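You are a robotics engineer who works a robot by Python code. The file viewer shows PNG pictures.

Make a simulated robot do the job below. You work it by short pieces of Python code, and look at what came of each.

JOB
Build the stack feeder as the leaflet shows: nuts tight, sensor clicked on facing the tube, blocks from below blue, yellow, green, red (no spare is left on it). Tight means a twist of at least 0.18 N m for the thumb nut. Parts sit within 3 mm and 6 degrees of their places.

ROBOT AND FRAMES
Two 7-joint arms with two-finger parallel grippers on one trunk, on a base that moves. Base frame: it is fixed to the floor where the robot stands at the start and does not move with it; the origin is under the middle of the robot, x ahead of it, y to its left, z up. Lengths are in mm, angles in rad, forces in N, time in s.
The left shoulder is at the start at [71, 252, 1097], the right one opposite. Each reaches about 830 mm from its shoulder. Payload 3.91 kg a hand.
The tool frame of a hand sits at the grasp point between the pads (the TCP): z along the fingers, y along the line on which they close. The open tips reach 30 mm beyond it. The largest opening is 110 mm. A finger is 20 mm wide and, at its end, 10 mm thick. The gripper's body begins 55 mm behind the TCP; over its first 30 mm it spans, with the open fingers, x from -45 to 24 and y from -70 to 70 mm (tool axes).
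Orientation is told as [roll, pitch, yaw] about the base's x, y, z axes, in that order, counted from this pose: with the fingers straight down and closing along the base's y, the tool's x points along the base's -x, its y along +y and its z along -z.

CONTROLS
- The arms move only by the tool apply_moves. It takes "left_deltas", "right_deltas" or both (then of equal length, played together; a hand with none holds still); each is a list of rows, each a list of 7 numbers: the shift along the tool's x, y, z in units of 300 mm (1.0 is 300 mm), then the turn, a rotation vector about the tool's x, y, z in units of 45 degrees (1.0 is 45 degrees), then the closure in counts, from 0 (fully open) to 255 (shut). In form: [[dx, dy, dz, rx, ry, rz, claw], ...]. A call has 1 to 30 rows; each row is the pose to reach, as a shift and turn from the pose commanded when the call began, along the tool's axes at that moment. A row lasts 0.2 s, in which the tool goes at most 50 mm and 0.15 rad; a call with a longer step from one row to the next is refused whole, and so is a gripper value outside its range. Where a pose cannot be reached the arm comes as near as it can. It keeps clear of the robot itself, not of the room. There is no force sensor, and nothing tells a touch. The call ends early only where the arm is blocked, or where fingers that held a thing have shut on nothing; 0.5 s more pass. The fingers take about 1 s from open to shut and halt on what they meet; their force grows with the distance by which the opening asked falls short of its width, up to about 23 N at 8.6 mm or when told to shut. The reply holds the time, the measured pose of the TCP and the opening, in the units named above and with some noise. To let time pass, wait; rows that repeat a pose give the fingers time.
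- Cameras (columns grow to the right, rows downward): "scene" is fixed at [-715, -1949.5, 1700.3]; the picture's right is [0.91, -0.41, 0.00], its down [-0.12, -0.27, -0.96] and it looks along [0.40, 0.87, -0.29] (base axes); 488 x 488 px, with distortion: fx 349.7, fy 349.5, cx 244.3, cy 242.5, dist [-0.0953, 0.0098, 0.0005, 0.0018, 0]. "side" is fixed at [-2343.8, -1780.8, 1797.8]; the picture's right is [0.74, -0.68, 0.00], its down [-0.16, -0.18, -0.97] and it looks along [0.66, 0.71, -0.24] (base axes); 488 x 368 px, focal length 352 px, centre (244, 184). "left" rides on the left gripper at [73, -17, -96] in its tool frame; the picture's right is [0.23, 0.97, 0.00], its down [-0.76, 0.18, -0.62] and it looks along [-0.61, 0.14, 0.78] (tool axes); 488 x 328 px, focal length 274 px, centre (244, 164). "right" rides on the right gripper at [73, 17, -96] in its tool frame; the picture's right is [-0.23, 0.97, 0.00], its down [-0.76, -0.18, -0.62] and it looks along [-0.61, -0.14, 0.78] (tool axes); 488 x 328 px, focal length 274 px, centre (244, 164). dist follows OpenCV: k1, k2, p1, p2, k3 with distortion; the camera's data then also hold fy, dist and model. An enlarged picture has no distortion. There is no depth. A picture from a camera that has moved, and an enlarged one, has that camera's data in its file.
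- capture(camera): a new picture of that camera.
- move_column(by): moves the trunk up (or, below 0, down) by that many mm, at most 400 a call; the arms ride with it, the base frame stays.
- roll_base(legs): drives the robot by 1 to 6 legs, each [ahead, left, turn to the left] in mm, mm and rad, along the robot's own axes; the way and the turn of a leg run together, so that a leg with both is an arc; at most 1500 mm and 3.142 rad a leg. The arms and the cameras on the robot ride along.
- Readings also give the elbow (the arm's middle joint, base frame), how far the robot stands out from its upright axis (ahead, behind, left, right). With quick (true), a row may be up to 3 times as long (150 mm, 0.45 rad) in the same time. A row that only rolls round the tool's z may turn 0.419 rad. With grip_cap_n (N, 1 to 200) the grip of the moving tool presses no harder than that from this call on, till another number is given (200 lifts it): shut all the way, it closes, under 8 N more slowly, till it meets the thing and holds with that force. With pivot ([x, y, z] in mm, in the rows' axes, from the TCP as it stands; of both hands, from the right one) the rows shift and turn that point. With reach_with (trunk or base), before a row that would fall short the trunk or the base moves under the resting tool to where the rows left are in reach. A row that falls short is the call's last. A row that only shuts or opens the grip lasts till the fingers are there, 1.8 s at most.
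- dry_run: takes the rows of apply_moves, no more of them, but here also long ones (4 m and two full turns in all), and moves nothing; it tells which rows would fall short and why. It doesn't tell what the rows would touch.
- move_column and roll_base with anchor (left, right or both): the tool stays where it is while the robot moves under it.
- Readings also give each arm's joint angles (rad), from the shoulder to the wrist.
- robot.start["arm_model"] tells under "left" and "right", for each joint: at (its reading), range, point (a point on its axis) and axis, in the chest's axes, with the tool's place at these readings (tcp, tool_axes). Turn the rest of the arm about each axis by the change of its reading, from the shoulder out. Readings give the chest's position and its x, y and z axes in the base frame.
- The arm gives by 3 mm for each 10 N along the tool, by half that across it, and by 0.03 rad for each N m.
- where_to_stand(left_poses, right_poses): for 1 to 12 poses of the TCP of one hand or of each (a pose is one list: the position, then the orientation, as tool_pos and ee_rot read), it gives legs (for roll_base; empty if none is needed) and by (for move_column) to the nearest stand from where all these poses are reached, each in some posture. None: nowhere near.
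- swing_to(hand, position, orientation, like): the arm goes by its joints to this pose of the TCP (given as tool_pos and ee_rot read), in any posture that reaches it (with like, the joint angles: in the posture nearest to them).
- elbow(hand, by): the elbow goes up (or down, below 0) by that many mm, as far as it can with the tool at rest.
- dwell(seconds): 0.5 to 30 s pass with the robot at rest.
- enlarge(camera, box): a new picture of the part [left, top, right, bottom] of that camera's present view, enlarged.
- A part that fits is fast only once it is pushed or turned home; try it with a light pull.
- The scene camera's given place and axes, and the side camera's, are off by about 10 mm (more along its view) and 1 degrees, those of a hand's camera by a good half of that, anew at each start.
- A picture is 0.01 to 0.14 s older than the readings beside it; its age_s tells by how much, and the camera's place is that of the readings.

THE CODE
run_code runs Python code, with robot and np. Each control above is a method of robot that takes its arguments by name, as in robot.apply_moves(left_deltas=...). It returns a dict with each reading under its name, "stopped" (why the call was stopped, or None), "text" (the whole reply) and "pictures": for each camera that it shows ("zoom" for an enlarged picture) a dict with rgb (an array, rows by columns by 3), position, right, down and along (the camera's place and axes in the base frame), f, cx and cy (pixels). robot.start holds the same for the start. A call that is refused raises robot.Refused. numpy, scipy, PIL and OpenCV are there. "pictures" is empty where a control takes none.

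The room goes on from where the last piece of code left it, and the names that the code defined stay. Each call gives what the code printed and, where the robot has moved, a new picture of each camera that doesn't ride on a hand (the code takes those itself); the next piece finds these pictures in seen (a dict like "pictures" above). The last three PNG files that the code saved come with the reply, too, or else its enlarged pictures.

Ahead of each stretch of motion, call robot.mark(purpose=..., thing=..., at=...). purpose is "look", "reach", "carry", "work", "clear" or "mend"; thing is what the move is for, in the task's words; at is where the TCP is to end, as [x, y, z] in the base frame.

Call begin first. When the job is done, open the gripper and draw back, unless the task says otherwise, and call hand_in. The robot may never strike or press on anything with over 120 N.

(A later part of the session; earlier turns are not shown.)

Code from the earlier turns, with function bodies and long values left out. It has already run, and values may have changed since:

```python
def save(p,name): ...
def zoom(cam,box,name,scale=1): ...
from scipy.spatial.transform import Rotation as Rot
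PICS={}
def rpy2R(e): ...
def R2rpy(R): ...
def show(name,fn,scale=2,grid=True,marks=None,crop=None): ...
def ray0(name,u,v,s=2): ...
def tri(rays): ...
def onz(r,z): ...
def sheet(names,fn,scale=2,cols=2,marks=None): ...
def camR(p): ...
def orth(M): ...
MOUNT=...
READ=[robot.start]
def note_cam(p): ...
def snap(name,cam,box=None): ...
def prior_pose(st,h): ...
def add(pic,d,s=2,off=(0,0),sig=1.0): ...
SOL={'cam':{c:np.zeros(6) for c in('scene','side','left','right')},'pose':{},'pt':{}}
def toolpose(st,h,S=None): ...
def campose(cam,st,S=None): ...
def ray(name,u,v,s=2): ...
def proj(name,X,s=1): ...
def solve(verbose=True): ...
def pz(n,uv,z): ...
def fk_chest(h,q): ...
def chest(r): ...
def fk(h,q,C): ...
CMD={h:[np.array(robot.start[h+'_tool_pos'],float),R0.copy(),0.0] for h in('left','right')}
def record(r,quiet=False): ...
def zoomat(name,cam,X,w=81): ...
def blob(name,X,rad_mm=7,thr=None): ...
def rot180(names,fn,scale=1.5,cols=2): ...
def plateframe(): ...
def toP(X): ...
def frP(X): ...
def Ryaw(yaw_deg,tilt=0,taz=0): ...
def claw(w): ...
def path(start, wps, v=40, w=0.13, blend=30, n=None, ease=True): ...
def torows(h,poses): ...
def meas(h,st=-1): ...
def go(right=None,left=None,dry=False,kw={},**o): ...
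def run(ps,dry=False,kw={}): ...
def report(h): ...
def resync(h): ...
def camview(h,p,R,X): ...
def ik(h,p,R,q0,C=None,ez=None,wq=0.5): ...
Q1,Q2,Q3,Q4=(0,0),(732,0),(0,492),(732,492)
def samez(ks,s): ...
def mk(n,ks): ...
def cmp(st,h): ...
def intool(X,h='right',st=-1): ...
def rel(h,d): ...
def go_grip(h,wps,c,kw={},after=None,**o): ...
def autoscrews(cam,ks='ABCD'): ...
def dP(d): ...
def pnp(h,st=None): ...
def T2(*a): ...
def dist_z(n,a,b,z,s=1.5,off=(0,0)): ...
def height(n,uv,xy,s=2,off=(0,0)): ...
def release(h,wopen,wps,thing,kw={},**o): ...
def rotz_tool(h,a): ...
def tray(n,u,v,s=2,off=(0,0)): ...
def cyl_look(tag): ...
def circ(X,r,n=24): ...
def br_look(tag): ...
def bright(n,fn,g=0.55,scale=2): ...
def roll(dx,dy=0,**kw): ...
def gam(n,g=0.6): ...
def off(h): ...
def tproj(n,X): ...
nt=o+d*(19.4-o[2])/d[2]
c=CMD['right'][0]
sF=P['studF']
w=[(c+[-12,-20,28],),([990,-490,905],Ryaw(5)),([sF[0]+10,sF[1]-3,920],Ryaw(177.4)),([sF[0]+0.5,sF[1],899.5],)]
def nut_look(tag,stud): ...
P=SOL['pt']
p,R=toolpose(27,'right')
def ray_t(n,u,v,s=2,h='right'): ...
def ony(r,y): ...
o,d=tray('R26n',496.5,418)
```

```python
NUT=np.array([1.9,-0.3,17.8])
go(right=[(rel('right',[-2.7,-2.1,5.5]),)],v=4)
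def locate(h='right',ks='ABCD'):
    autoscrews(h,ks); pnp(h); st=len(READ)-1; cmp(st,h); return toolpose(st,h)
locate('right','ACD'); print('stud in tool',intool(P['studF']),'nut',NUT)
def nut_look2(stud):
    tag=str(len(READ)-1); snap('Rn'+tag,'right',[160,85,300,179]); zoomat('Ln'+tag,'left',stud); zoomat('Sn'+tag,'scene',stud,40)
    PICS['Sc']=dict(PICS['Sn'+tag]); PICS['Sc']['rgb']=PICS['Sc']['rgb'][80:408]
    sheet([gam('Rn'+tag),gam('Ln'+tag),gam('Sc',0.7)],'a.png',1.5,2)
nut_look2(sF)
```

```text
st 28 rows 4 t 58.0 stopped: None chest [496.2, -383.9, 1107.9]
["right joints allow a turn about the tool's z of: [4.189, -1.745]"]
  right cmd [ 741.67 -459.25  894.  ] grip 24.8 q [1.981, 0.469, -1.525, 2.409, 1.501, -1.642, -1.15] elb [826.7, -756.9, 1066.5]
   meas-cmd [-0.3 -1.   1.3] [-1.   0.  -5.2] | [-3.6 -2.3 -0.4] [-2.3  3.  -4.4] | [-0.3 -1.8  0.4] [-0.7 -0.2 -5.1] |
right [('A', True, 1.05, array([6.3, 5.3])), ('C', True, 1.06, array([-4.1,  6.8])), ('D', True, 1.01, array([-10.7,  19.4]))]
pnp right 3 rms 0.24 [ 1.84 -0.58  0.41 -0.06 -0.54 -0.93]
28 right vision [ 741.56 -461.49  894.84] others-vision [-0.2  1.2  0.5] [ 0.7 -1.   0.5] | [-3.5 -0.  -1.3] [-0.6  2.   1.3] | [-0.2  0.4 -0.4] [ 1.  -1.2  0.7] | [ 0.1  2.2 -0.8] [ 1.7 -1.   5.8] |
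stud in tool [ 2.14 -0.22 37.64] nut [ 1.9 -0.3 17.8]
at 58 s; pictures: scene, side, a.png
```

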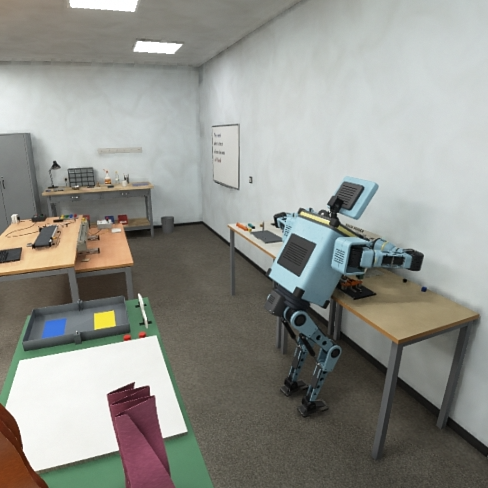

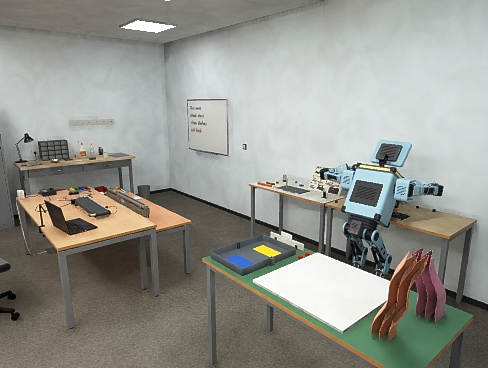

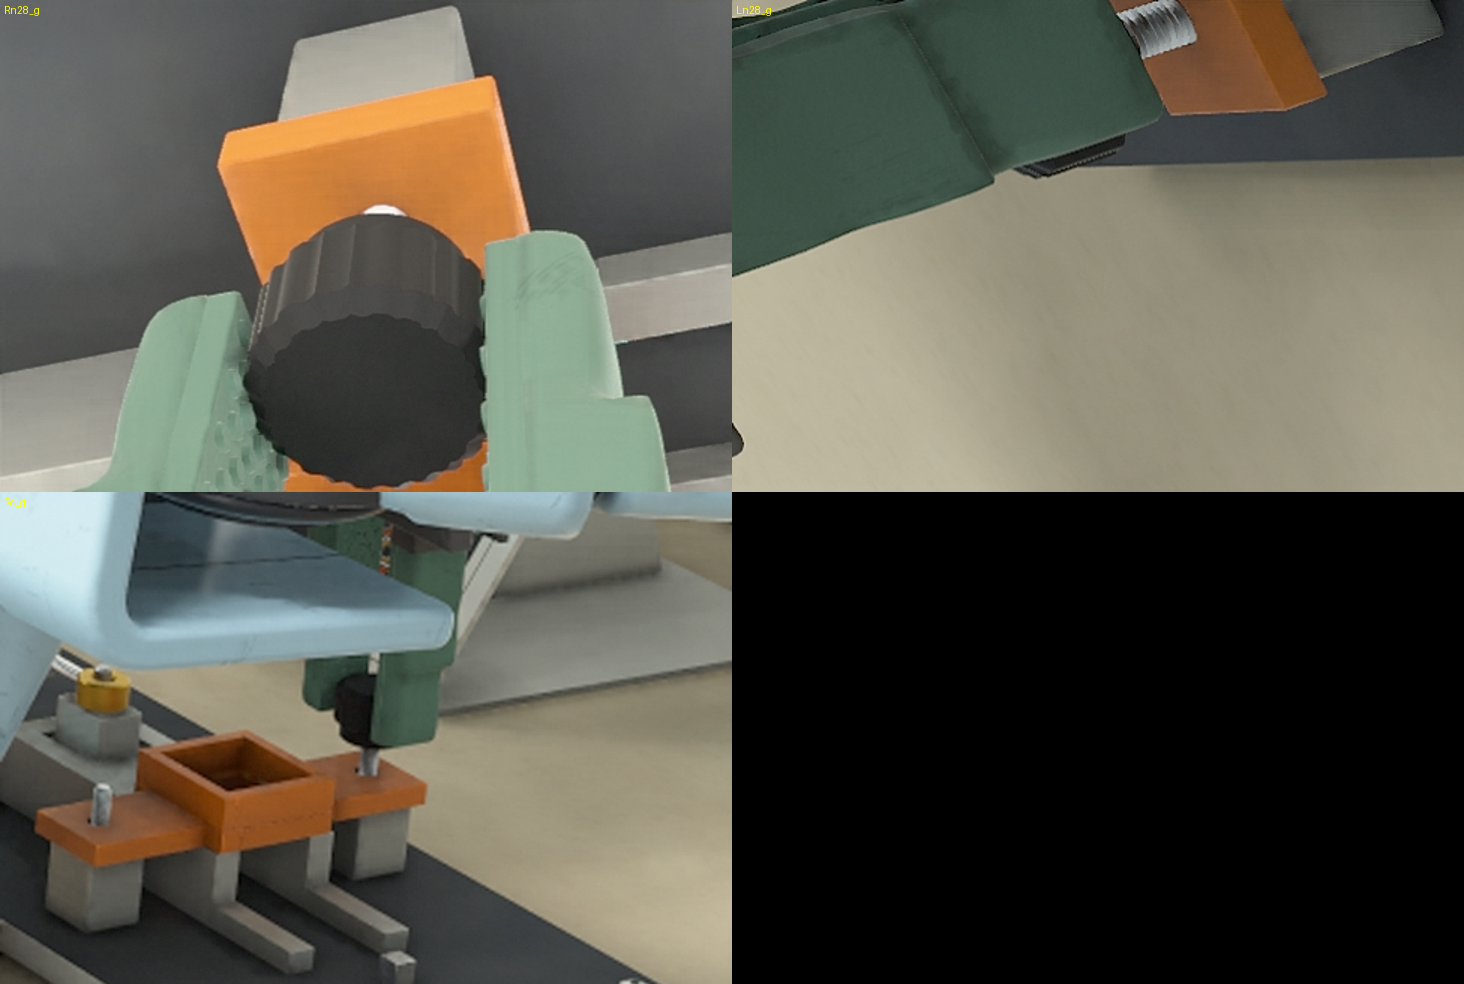

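```python
go(right=[(rel('right',[0.1,0.05,5.5]),)],v=4)
locate('right','ACD'); print('stud in tool',intool(P['studF']),'nut',NUT)
nut_look2(sF)
```

```text
st 29 rows 3 t 58.9 stopped: None chest [496.2, -384.1, 1107.9]
["right joints allow a turn about the tool's z of: [4.189, -1.745]"]
  right cmd [ 741.76 -459.31  888.5 ] grip 24.8 q [1.97, 0.466, -1.538, 2.403, 1.484, -1.639, -1.152] elb [822.6, -754.0, 1061.7]
   meas-cmd [-1.1  0.  -0.5] [-2.9  1.1 -6.2] | [-2.9 -0.6 -0.5] [-3.9  2.3 -5.7] | [-0.1 -1.2 -0. ] [-3.6  2.  -5.9] |
right [('A', True, 1.05, array([6.9, 0.6])), ('C', True, 1.04, array([-10.4,   3.8])), ('D', True, 1.0, array([-21.1,  21.3]))]
pnp right 3 rms 0.31 [ 2.01 -1.07  1.31  0.29 -0.38 -0.43]
29 right vision [ 741.77 -460.66  889.3 ] others-vision [-1.1  1.4 -1.3] [ 0.2 -0.2  0.2] | [-2.9  0.8 -1.3] [-0.8  1.   0.7] | [-0.1  0.1 -0.8] [-0.4  0.7  0.4] | [-0.   1.4 -0.8] [ 3.1 -1.4  6.4] |
stud in tool [ 1.97  0.59 32.1 ] nut [ 1.9 -0.3 17.8]
at 59 s; pictures: scene, side, a.png
```

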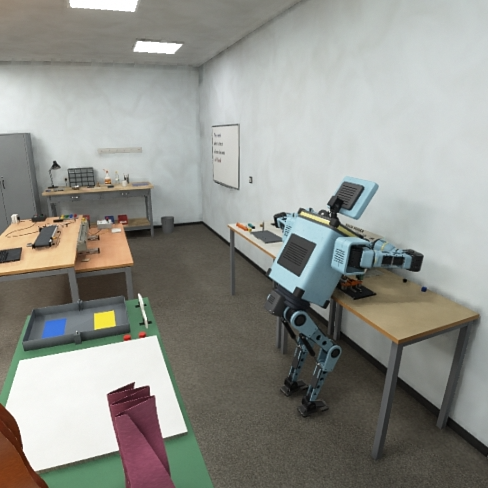

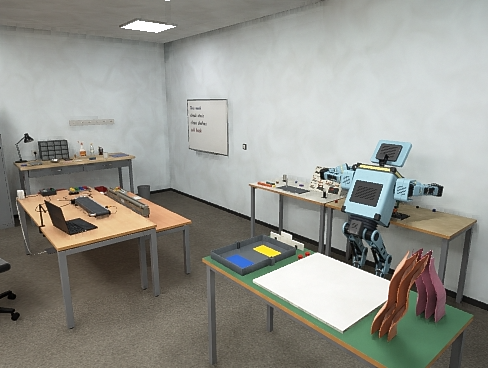

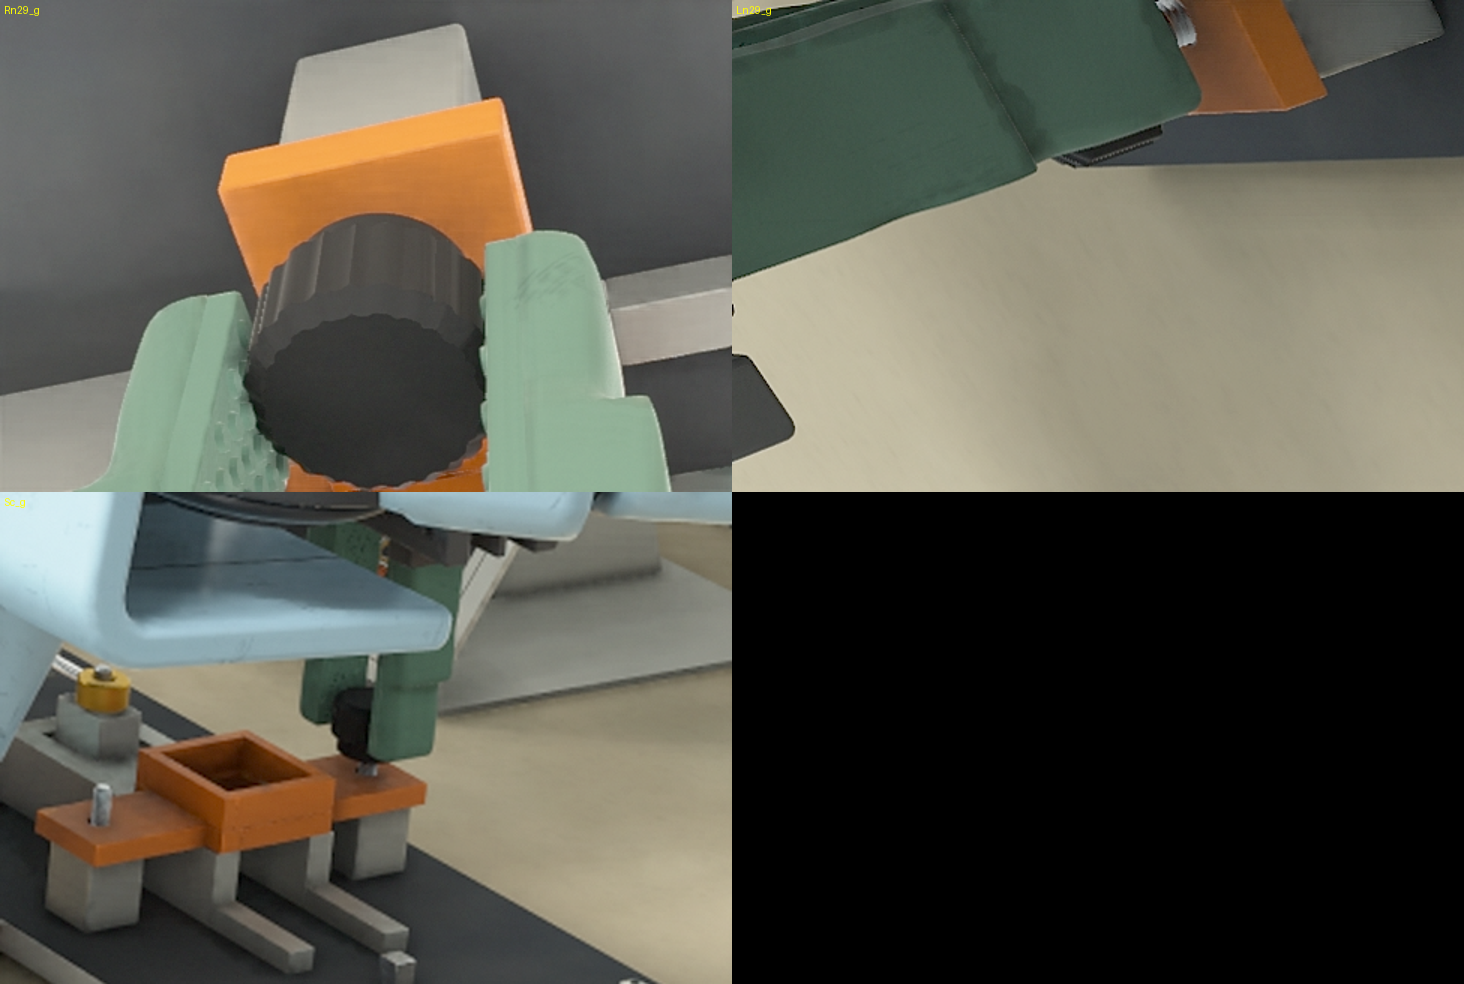

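```python
go(right=[(rel('right',[0.0,0.6,4.5]),)],v=4)
locate('right','ACD'); print('stud in tool',intool(P['studF']),'nut',NUT)
nut_look2(sF)
```

```text
st 30 rows 3 t 59.9 stopped: None chest [496.0, -384.0, 1108.0]
["right joints allow a turn about the tool's z of: [4.189, -1.745]"]
  right cmd [ 741.74 -459.91  884.  ] grip 24.8 q [1.963, 0.475, -1.545, 2.407, 1.468, -1.632, -1.164] elb [823.4, -757.3, 1060.4]
   meas-cmd [-1.3 -0.4  1.9] [ 2.  -1.1  1.8] | [-2.3 -1.2  0.4] [1.1 1.7 1.5] | [ 0.3 -1.9  1.1] [ 1.7 -0.5  0.9] |
right [('C', True, 1.05, array([-1. ,  3.7])), ('D', True, 1.02, array([-14.3,  16. ]))]
pnp right 2 rms 1.05 [ 1.76 -0.57  0.69 -0.3  -1.16 -3.16]
30 right vision [ 741.69 -461.28  885.86] others-vision [-1.3  1.   0. ] [ 0.7 -0.2  3.3] | [-2.2  0.2 -1.4] [-0.1  2.5  3. ] | [ 0.3 -0.5 -0.7] [0.5 0.4 2.5] | [ 0.1  1.4 -1.9] [-1.2  0.9  1.5] |
stud in tool [ 1.96  0.11 28.67] nut [ 1.9 -0.3 17.8]
at 60 s; pictures: scene, side, a.png
```

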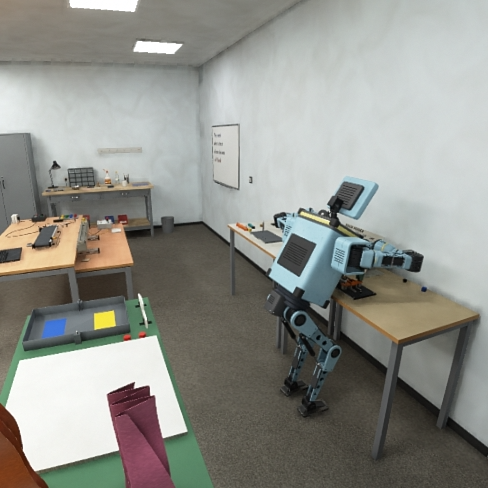

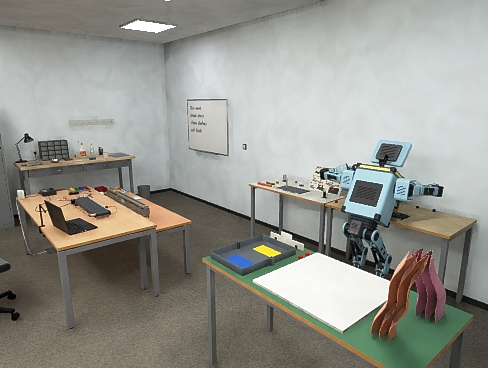

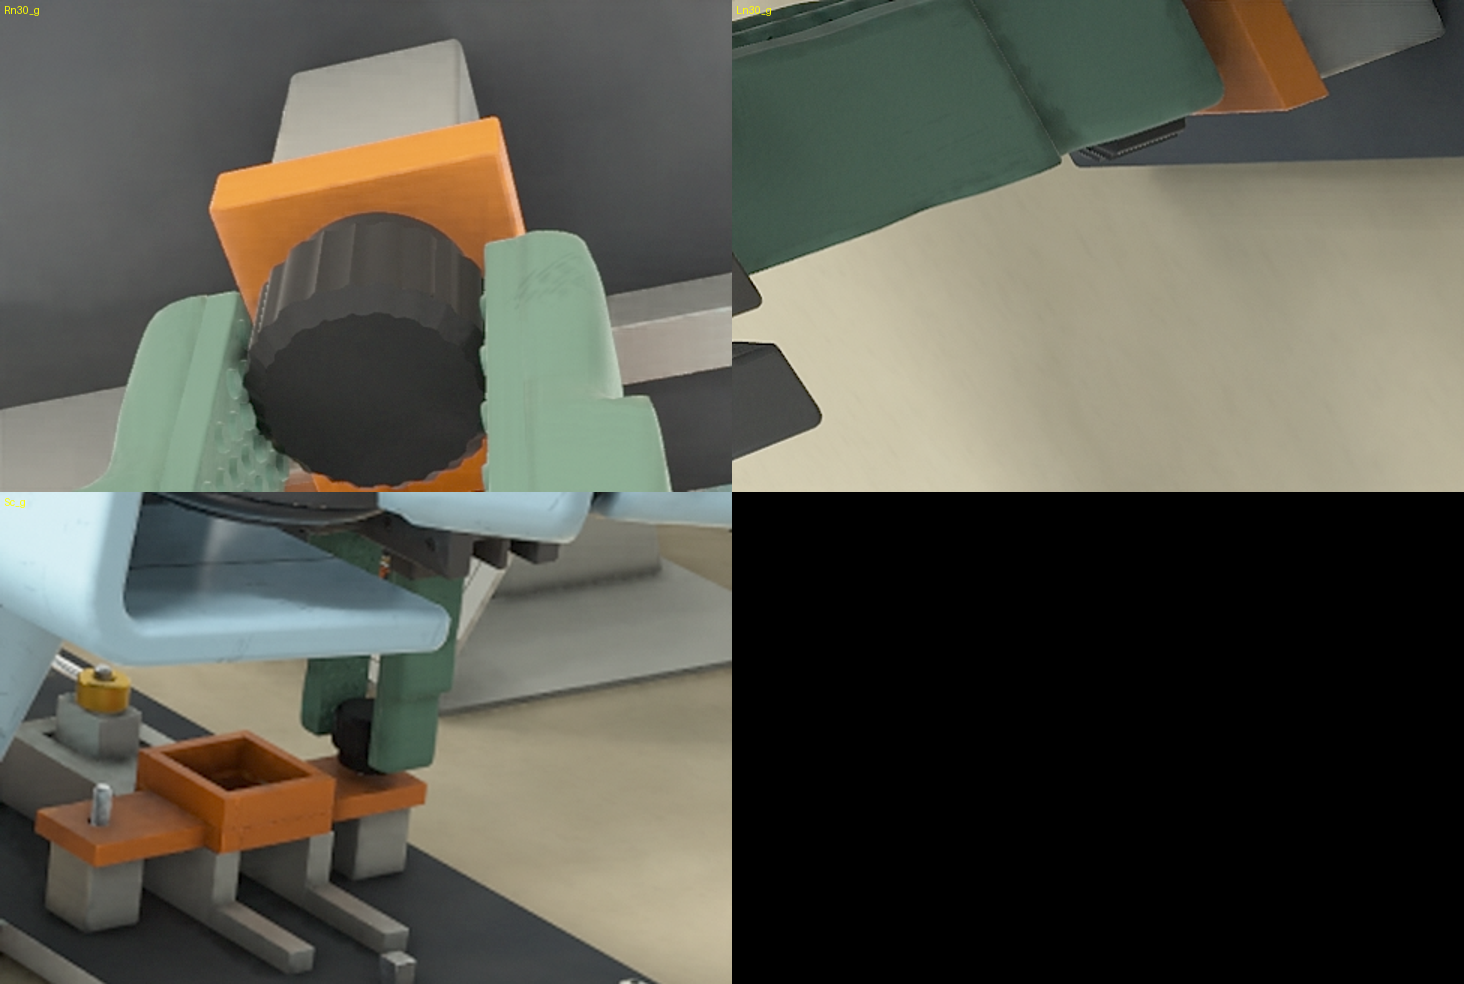

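```python
robot.mark(purpose='work',thing='first thumb nut (screw it tight)',at=[float(sF[0]),float(sF[1]),880])
go(right=[(rel('right',[0.0,0.1,2.0]),)],v=4)
locate('right','ACD'); print('stud in tool',intool(P['studF']),'nut',NUT)
nut_look2(sF)
```

```text
st 31 rows 2 t 60.3 stopped: None chest [495.9, -384.0, 1108.0]
["right joints allow a turn about the tool's z of: [4.189, -1.745]"]
  right cmd [ 741.73 -460.01  882.  ] grip 24.8 q [1.963, 0.473, -1.545, 2.407, 1.468, -1.634, -1.166] elb [823.4, -757.3, 1060.4]
   meas-cmd [-1.3 -0.2  3.9] [ 2.  -1.1  1.8] | [-2.2 -1.1  2.4] [0.6 1.1 2.3] | [ 0.  -1.6  3.2] [ 0.1 -1.3  4.9] |
right [('C', True, 1.05, array([-6.8,  7.8])), ('D', True, 1.01, array([-13.7,  23. ]))]
pnp right 2 rms 0.21 [ 1.97 -0.79  0.31 -0.2  -0.27 -0.19]
31 right vision [ 741.91 -461.45  885.46] others-vision [-1.5  1.3  0.4] [ 0.9 -0.8 -0.1] | [-2.4  0.3 -1.1] [-0.5  1.4  0.5] | [-0.2 -0.2 -0.2] [-1.  -1.1  3.1] | [-0.2  1.4 -3.5] [-1.1  0.2 -1.9] |
stud in tool [ 1.75 -0.05 28.26] nut [ 1.9 -0.3 17.8]
at 60 s; pictures: scene, side, a.png
```

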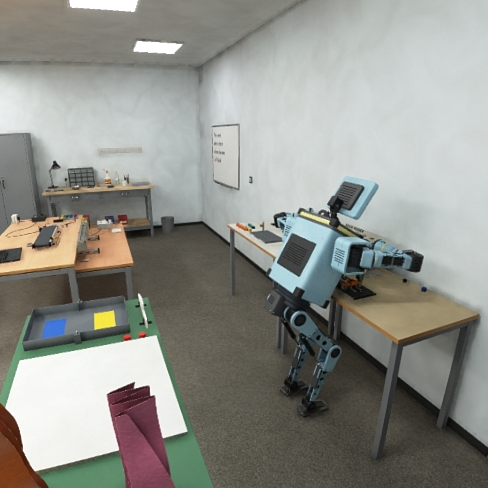

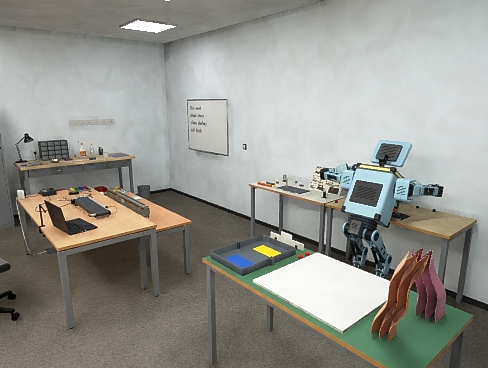

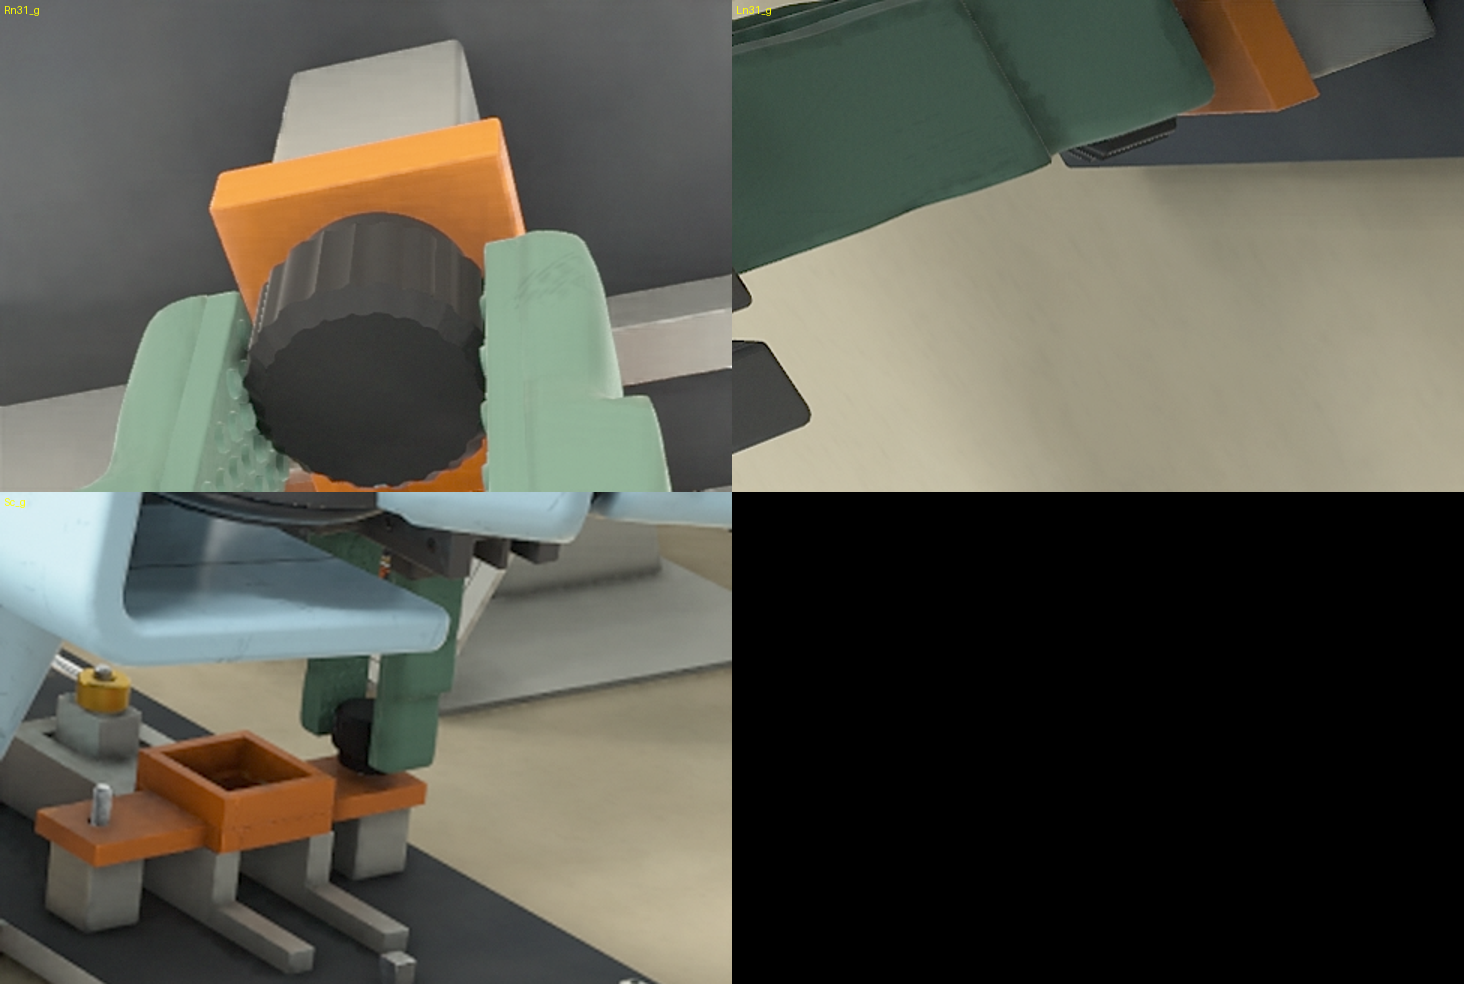

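```python
def twist_poses(start,ang,piv=(0,0),dz=0,step=0.4,c=None,shift=(0,0,0)):
    p,R,c0=start; c=c0 if c is None else c; piv=np.array([piv[0],piv[1],0.]); A=p+R@piv
    n=1
    prof=lambda n: np.cumsum(np.minimum(1,np.minimum(np.arange(1,n+1),np.arange(n,0,-1))/2.))
    while prof(n)[-1]*step<abs(ang): n+=1
    out=[]
    for s in prof(n)/prof(n)[-1]:
        Rn=R@Rot.from_rotvec([0,0,ang*s]).as_matrix()
        out.append((A-Rn@piv+R[:,2]*dz*s+np.array(shift)*s,Rn,c))
    return out
try:
    run({'right':twist_poses(CMD['right'],3.95,(1.85,-0.1),0,0.33)})
except robot.Refused as e:
    print('refused',e); run({'right':twist_poses(CMD['right'],3.95,(1.85,-0.1),0,0.145)})
locate('right'); print('stud in tool',intool(P['studF']),'nut',NUT)
nut_look2(sF); snap('R','right'); show('R','b.png')
```

```text
st 32 rows 13 t 63.3 stopped: None chest [495.0, -383.1, 1107.5]
["right joints allow a turn about the tool's z of: [0.175, -5.76]"]
  right cmd [ 744.88 -461.32  882.  ] grip 24.8 q [1.855, 0.473, -1.447, 2.402, 1.435, -1.738, 2.763] elb [819.3, -758.9, 1029.5]
   meas-cmd [-0.4 -2.   4. ] [-1.7 -4.1 -0.2] | [-1.4 -2.8  1.8] [-1.5 -6.2  1.4] | [-1.2 -1.   2.5] [-1.6 -2.7  1.1] |
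right [('C', True, 1.08, array([-9.4, -7.5]))]
pnp right 1 rms 0.11 [ 1.03 -0.58  0.07 -0.11 -0.13  0.39]
32 right vision [ 745.   -464.28  884.98] others-vision [-0.5  1.   1. ] [ 0.   1.2 -1.2] | [-1.6  0.2 -1.2] [ 0.2 -0.9  0.4] | [-1.3  1.9 -0.5] [0.1 2.7 0.2] | [-0.1  3.  -3. ] [ 1.7  5.3 -1. ] |
stud in tool [ 3.14  0.78 27.77] nut [ 1.9 -0.3 17.8]
at 63 s; pictures: scene, side, a.png, b.png
```

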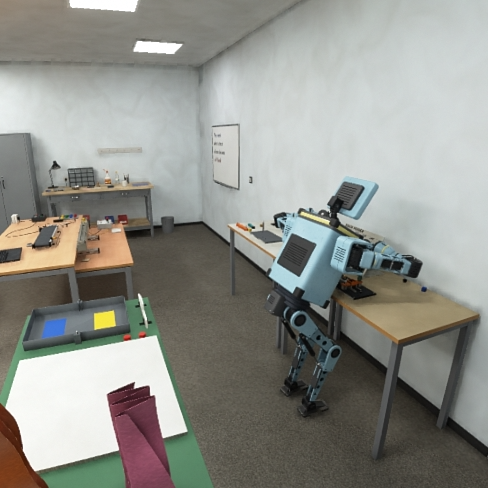

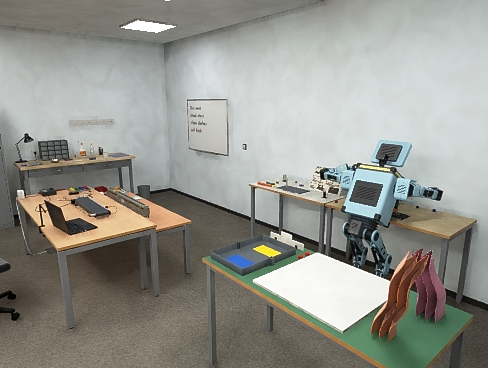

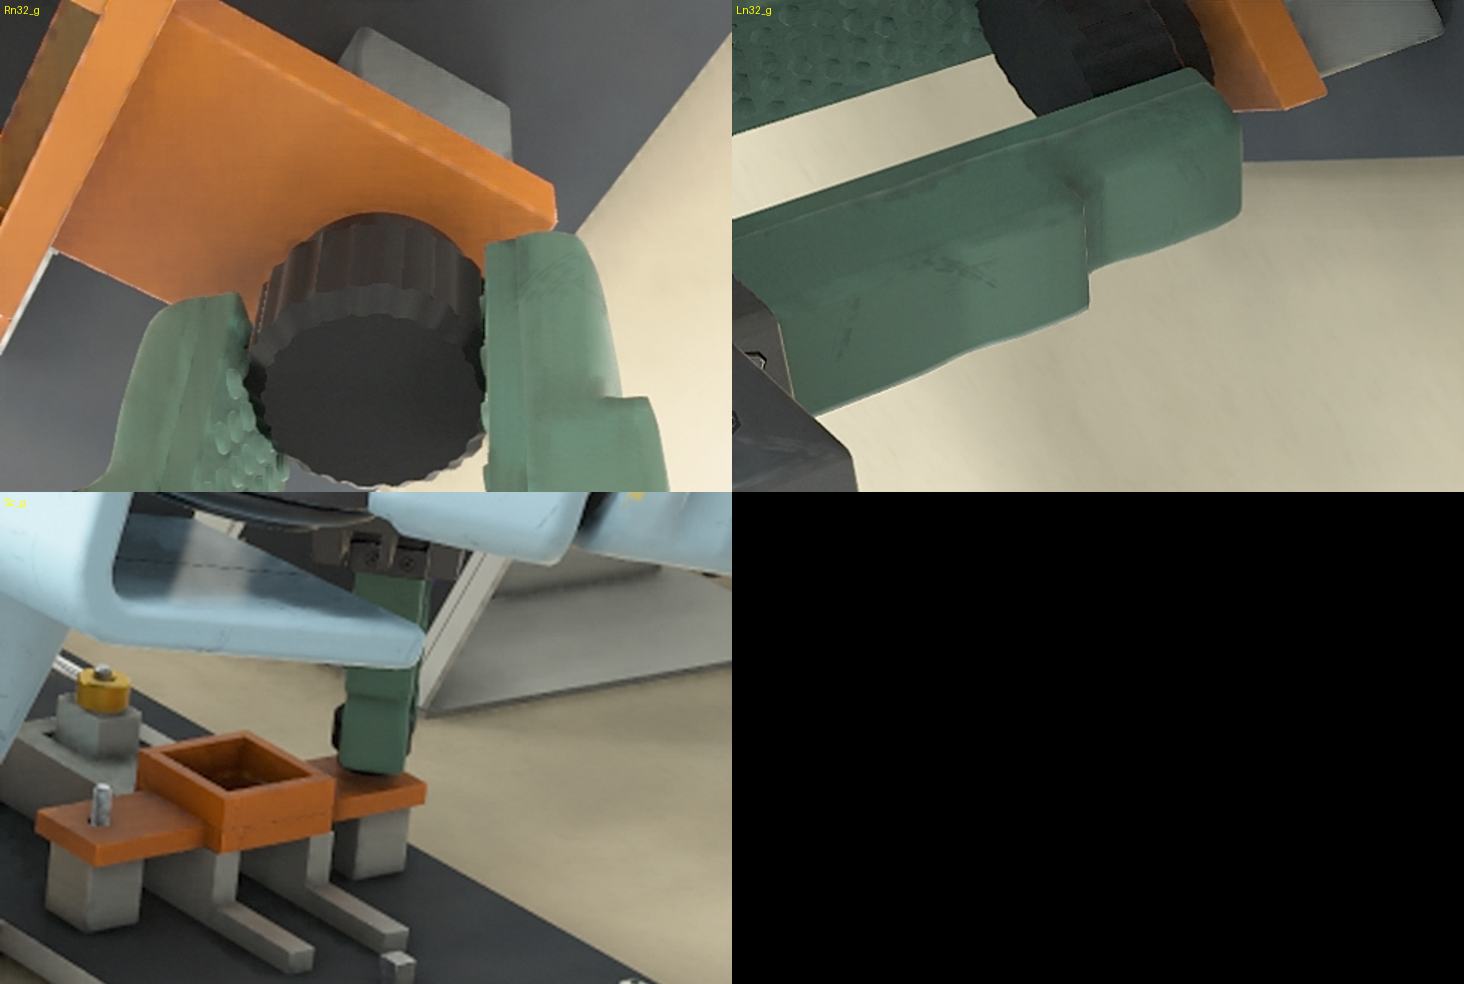

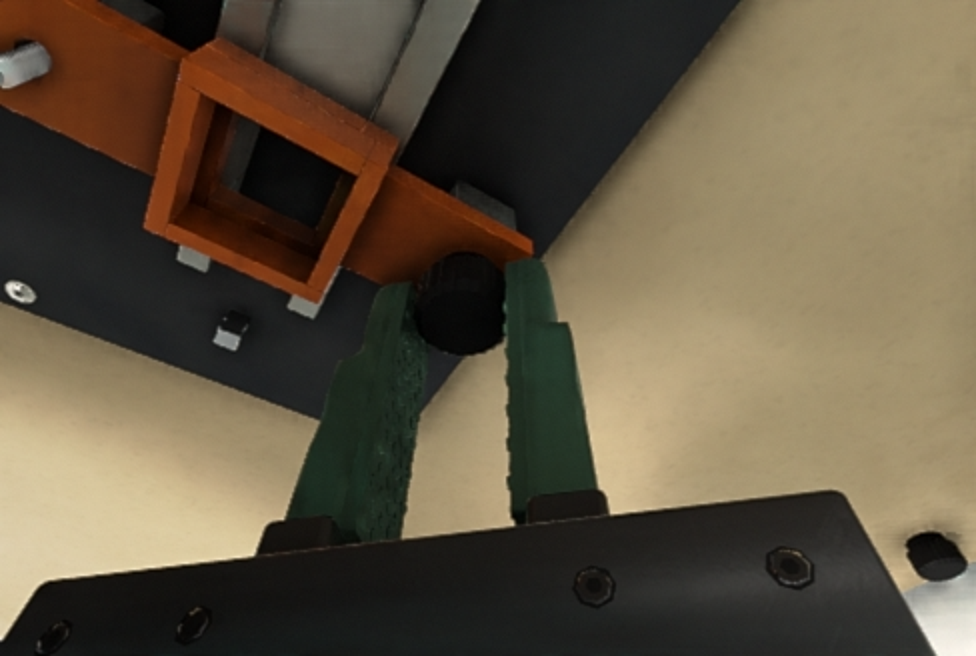

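```python
AX=CMD['right'][0]+CMD['right'][1]@np.array([1.85,-0.1,0]); print(AX)
def windback(ang,centre=None,w=33.5):
    p,R,c=CMD['right']; first=(p,R,claw(w))
    ps=twist_poses(first,-ang,step=0.41)
    if centre is not None: ps=[(p+(np.array(centre)-p)*min(1,(i+1)/3),q[1],q[2]) for i,q in enumerate(ps)]
    return run({'right':[first]+ps})
def stroke(ang,dz,step=0.4):
    p,R,c=CMD['right']; first=(p,R,255)
    return run({'right':([first] if c<255 else [])+twist_poses(first,ang,dz=dz,step=step)})
windback(5.6,AX+[0,0.3,0.5])
locate('right'); print('stud in tool',intool(P['studF']))
nut_look2(sF); snap('R','right'); show('R','b.png')
```

```text
[ 743.59 -459.99  882.  ]
st 33 rows 16 t 67.2 stopped: None chest [495.0, -383.0, 1107.1]
["right joints allow a turn about the tool's z of: [5.76, -0.175]"]
  right cmd [ 743.59 -459.69  882.5 ] grip 33.6 q [2.056, 0.466, -1.63, 2.4, 1.489, -1.548, -2.805] elb [825.1, -754.1, 1084.0]
   meas-cmd [-0.9  0.6  0.3] [-1.9 -3.1 -0. ] | [-2.5 -2.2 -0.4] [-6.6 -5.1  1. ] | [-1.4  0.4  0.6] [-2.6 -4.1  0.8] |
right [('C', True, 1.05, array([4.8, 5.4]))]
pnp right 1 rms 0.15 [-0.52  0.81 -0.43  0.22 -0.04 -0.35]
33 right vision [ 741.35 -459.68  882.03] others-vision [1.3 0.6 0.8] [ 2.2  1.1 -0.2] | [-0.3 -2.2  0.1] [-2.6 -1.   0.9] | [0.8 0.4 1.1] [1.5 0.  0.7] | [ 2.2 -0.   0.5] [ 4.   4.1 -0.2] |
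stud in tool [-1.74  2.15 24.85]
at 67 s; pictures: scene, side, a.png, b.png
```

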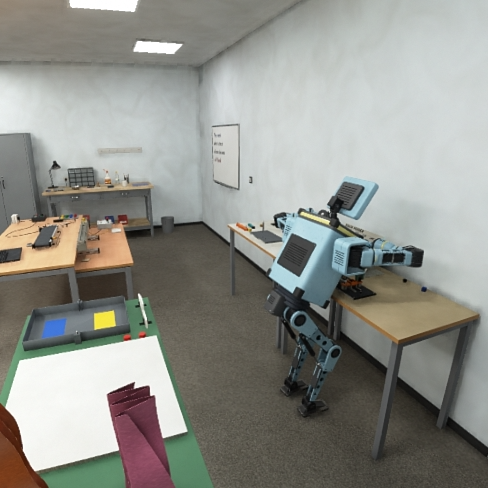

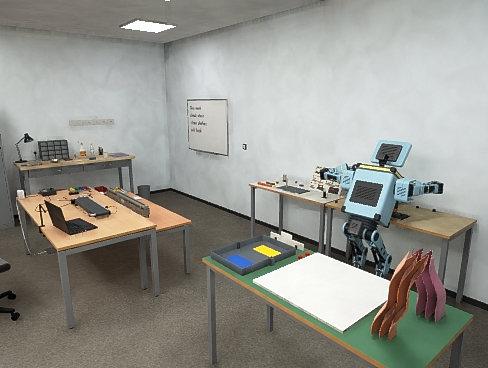

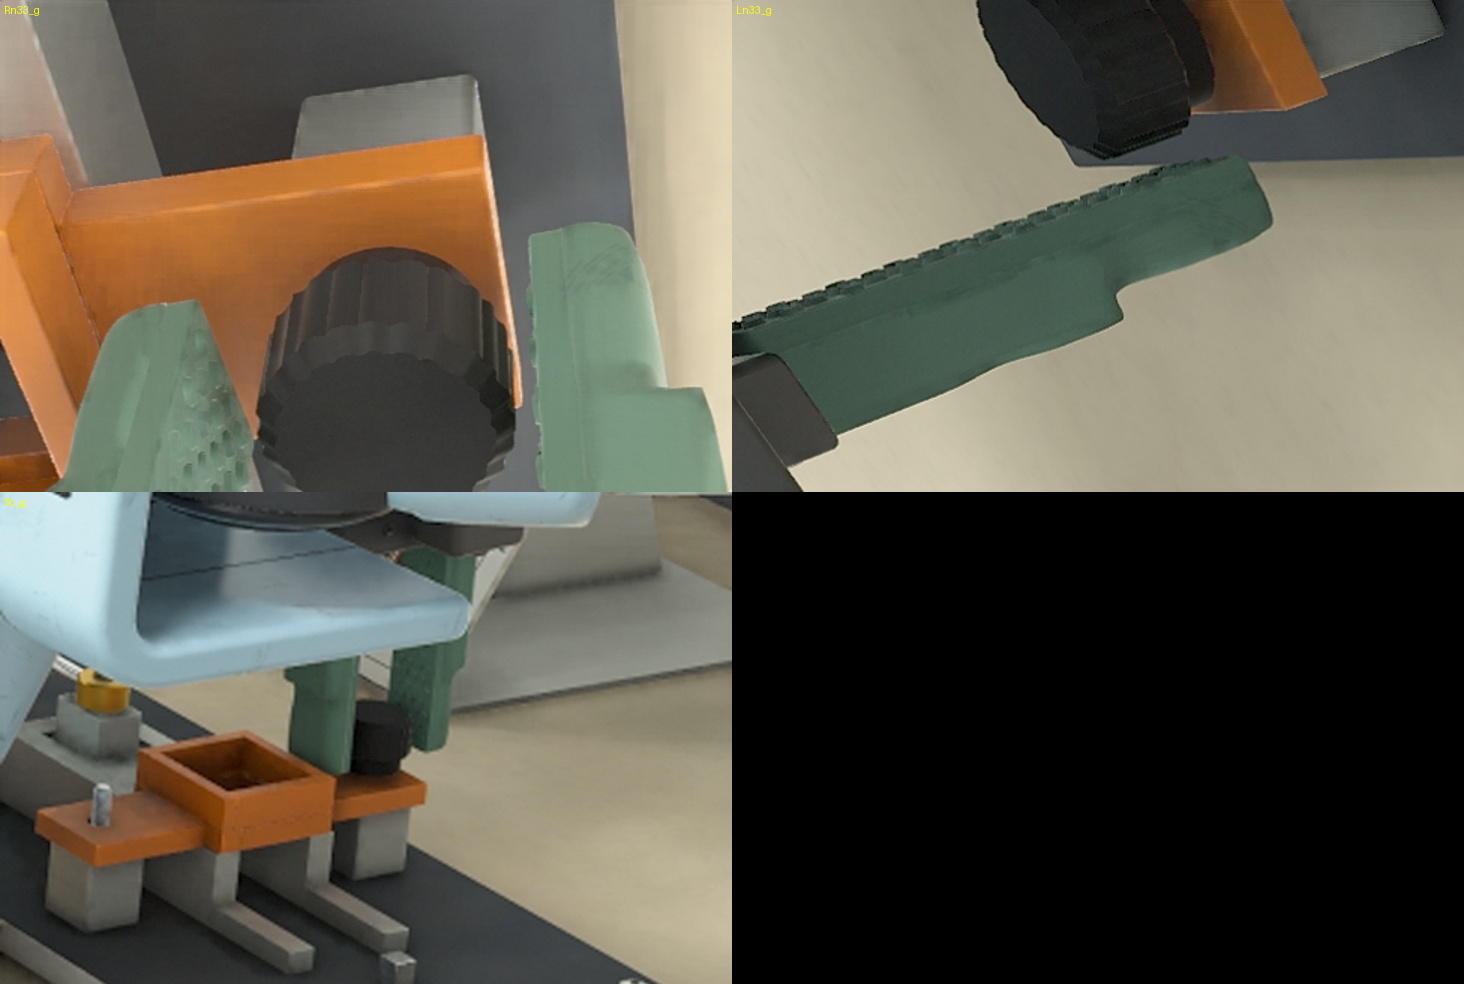

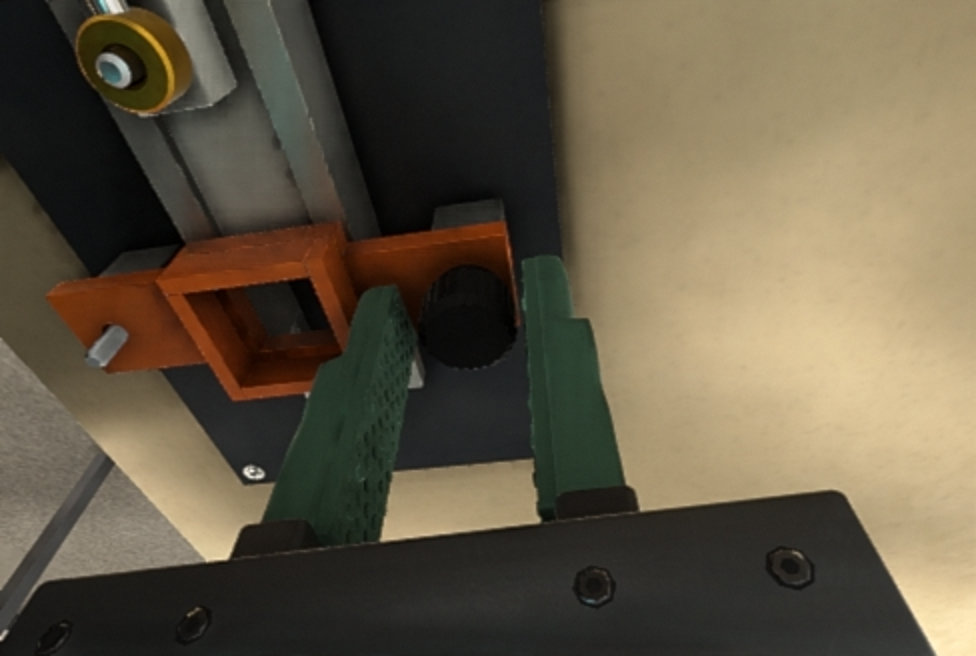

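```python
zoomat('Ra33','right',P['ppin']); zoomat('Rb33','right',P['studN']); snap('Rc33','right',[175,120,285,194]); snap('Lk33','left',[20,0,101,55])
sheet(['Ra33','Rb33',gam('Rc33'),gam('Lk33')],'a.png',1.5,marks={'Ra33':mk('Ra33',['ppin']),'Rb33':mk('Rb33',['studN']),'Rc33_g':mk('Rc33',circ([*P['studF'][:2],866.8],10.7,16)),'Lk33_g':mk('Lk33',circ([*P['studF'][:2],866.8],10.7,16))})
```

```text
at 67 s; pictures: a.png
```

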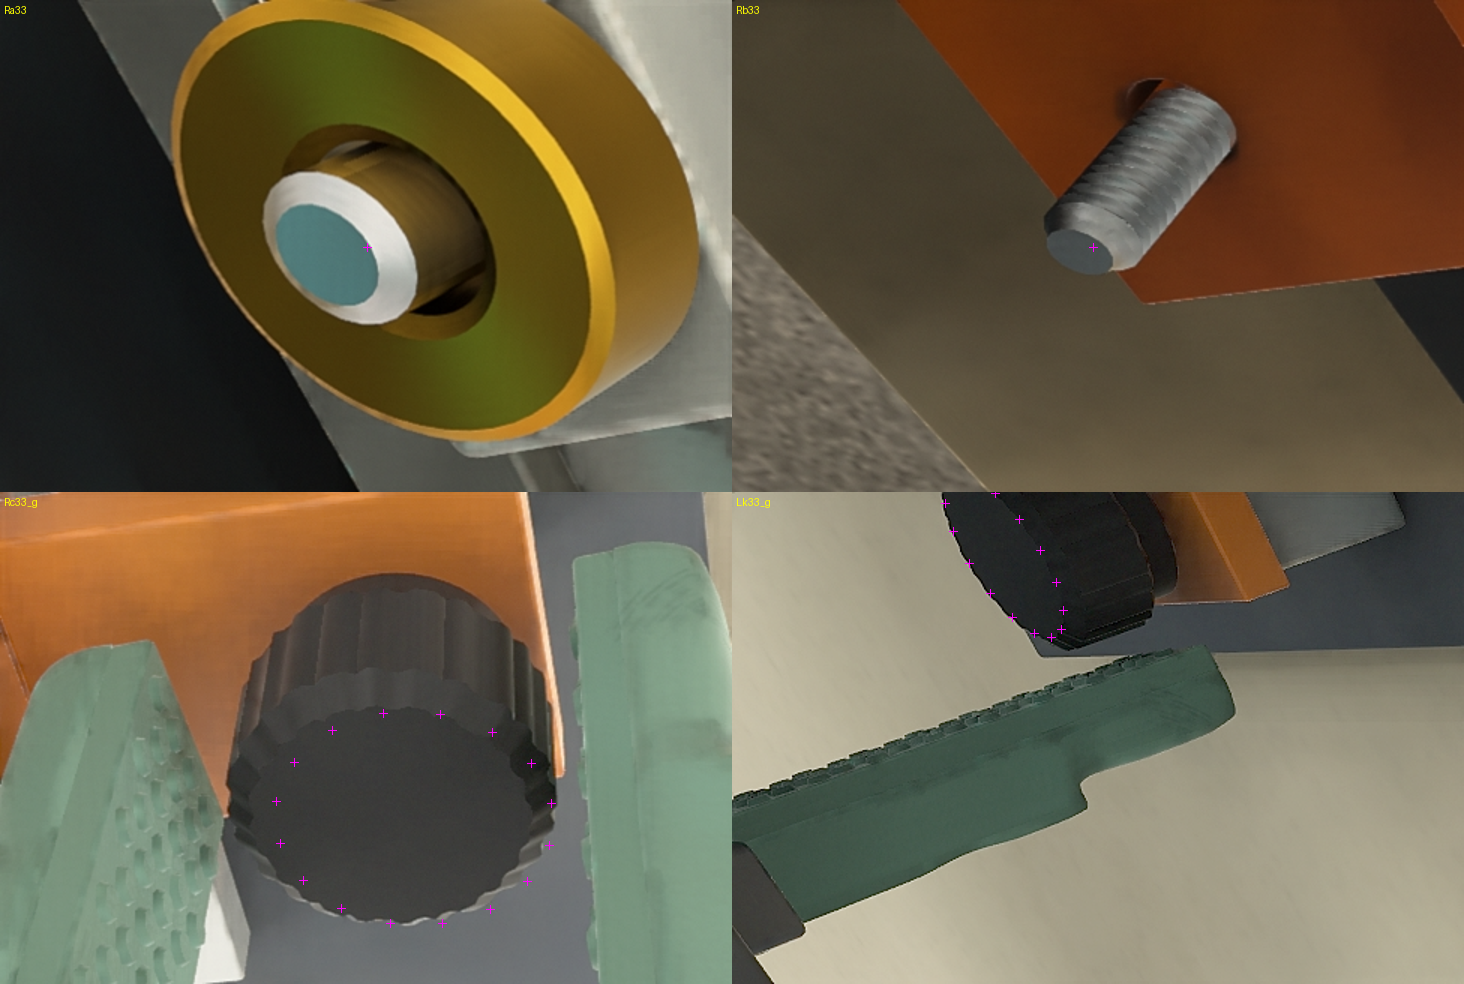

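```python
add('Ra33',{'ppin':(327,255)},1.5,Q1,1.5); add('Rb33',{'studN':(1080,252)},1.5,Q2,1.2); pnp('right'); q=intool(P['studF']); print(q); cmp(33,'right')
def stroke(ang,dz,step=0.4,pre=None):
    p,R,c=CMD['right']; ps=[]
    if pre is not None: p=p+R@np.array(pre,float); ps.append((p,R,c))
    first=(p,R,255)
    if c<255: ps.append(first)
    return run({'right':ps+twist_poses(first,ang,dz=dz,step=step)})
stroke(5.6,1.2,pre=[0.6*q[0],0.6*q[1],0])
def nut_look3(stud,box=[20,0,101,55],z=866.8):
    tag=str(len(READ)-1); snap('Rc'+tag,'right',[175,120,285,194]); snap('Lk'+tag,'left',box)
    sheet([gam('Rc'+tag),gam('Lk'+tag)],'a.png',1.5,2)
locate('right'); print('stud in tool',intool(P['studF'])); nut_look3(sF)
```

```text
pnp right 3 rms 0.65 [ 0.76  0.46 -0.51 -1.14  1.3  -6.2 ]
[-1.31  0.93 24.76]
33 right vision [ 742.63 -460.03  881.95] others-vision [0.1 0.9 0.9] [ 3.5 -0.3  5.7] | [-1.6 -1.9  0.2] [-1.2 -2.3  6.7] | [-0.4  0.8  1.2] [ 2.9 -1.3  6.5] | [1.  0.3 0.6] [5.4 2.8 5.7] |
st 34 rows 17 t 71.1 stopped: None chest [495.3, -383.8, 1109.6]
["right joints allow a turn about the tool's z of: [0.175, -5.76]"]
  right cmd [ 744.17 -460.46  881.3 ] grip 25.0 q [1.84, 0.469, -1.447, 2.4, 1.424, -1.737, 2.763] elb [816.8, -756.6, 1025.9]
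   meas-cmd [-1.6  0.5  0.9] [0.9 3.5 0.8] | [-1.9 -1.2  0.1] [ 2.3 -0.   1. ] | [-1.5 -0.6  2.2] [3.3 1.7 1.3] |
right [('C', True, 1.1, array([-17.9, -13.7]))]
pnp right 1 rms 0.17 [ 1.98 -1.    0.16 -0.18 -0.17  0.63]
34 right vision [ 744.39 -461.82  881.99] others-vision [-1.8  1.8  0.2] [-0.5  1.9 -0.7] | [-2.2  0.2 -0.5] [ 0.9 -1.6 -0.5] | [-1.7  0.8  1.5] [ 1.8  0.2 -0.2] | [-0.2  1.4 -0.7] [-1.5 -1.6 -1.5] |
stud in tool [ 0.7  -0.3  24.79]
at 71 s; pictures: scene, side, a.png
```

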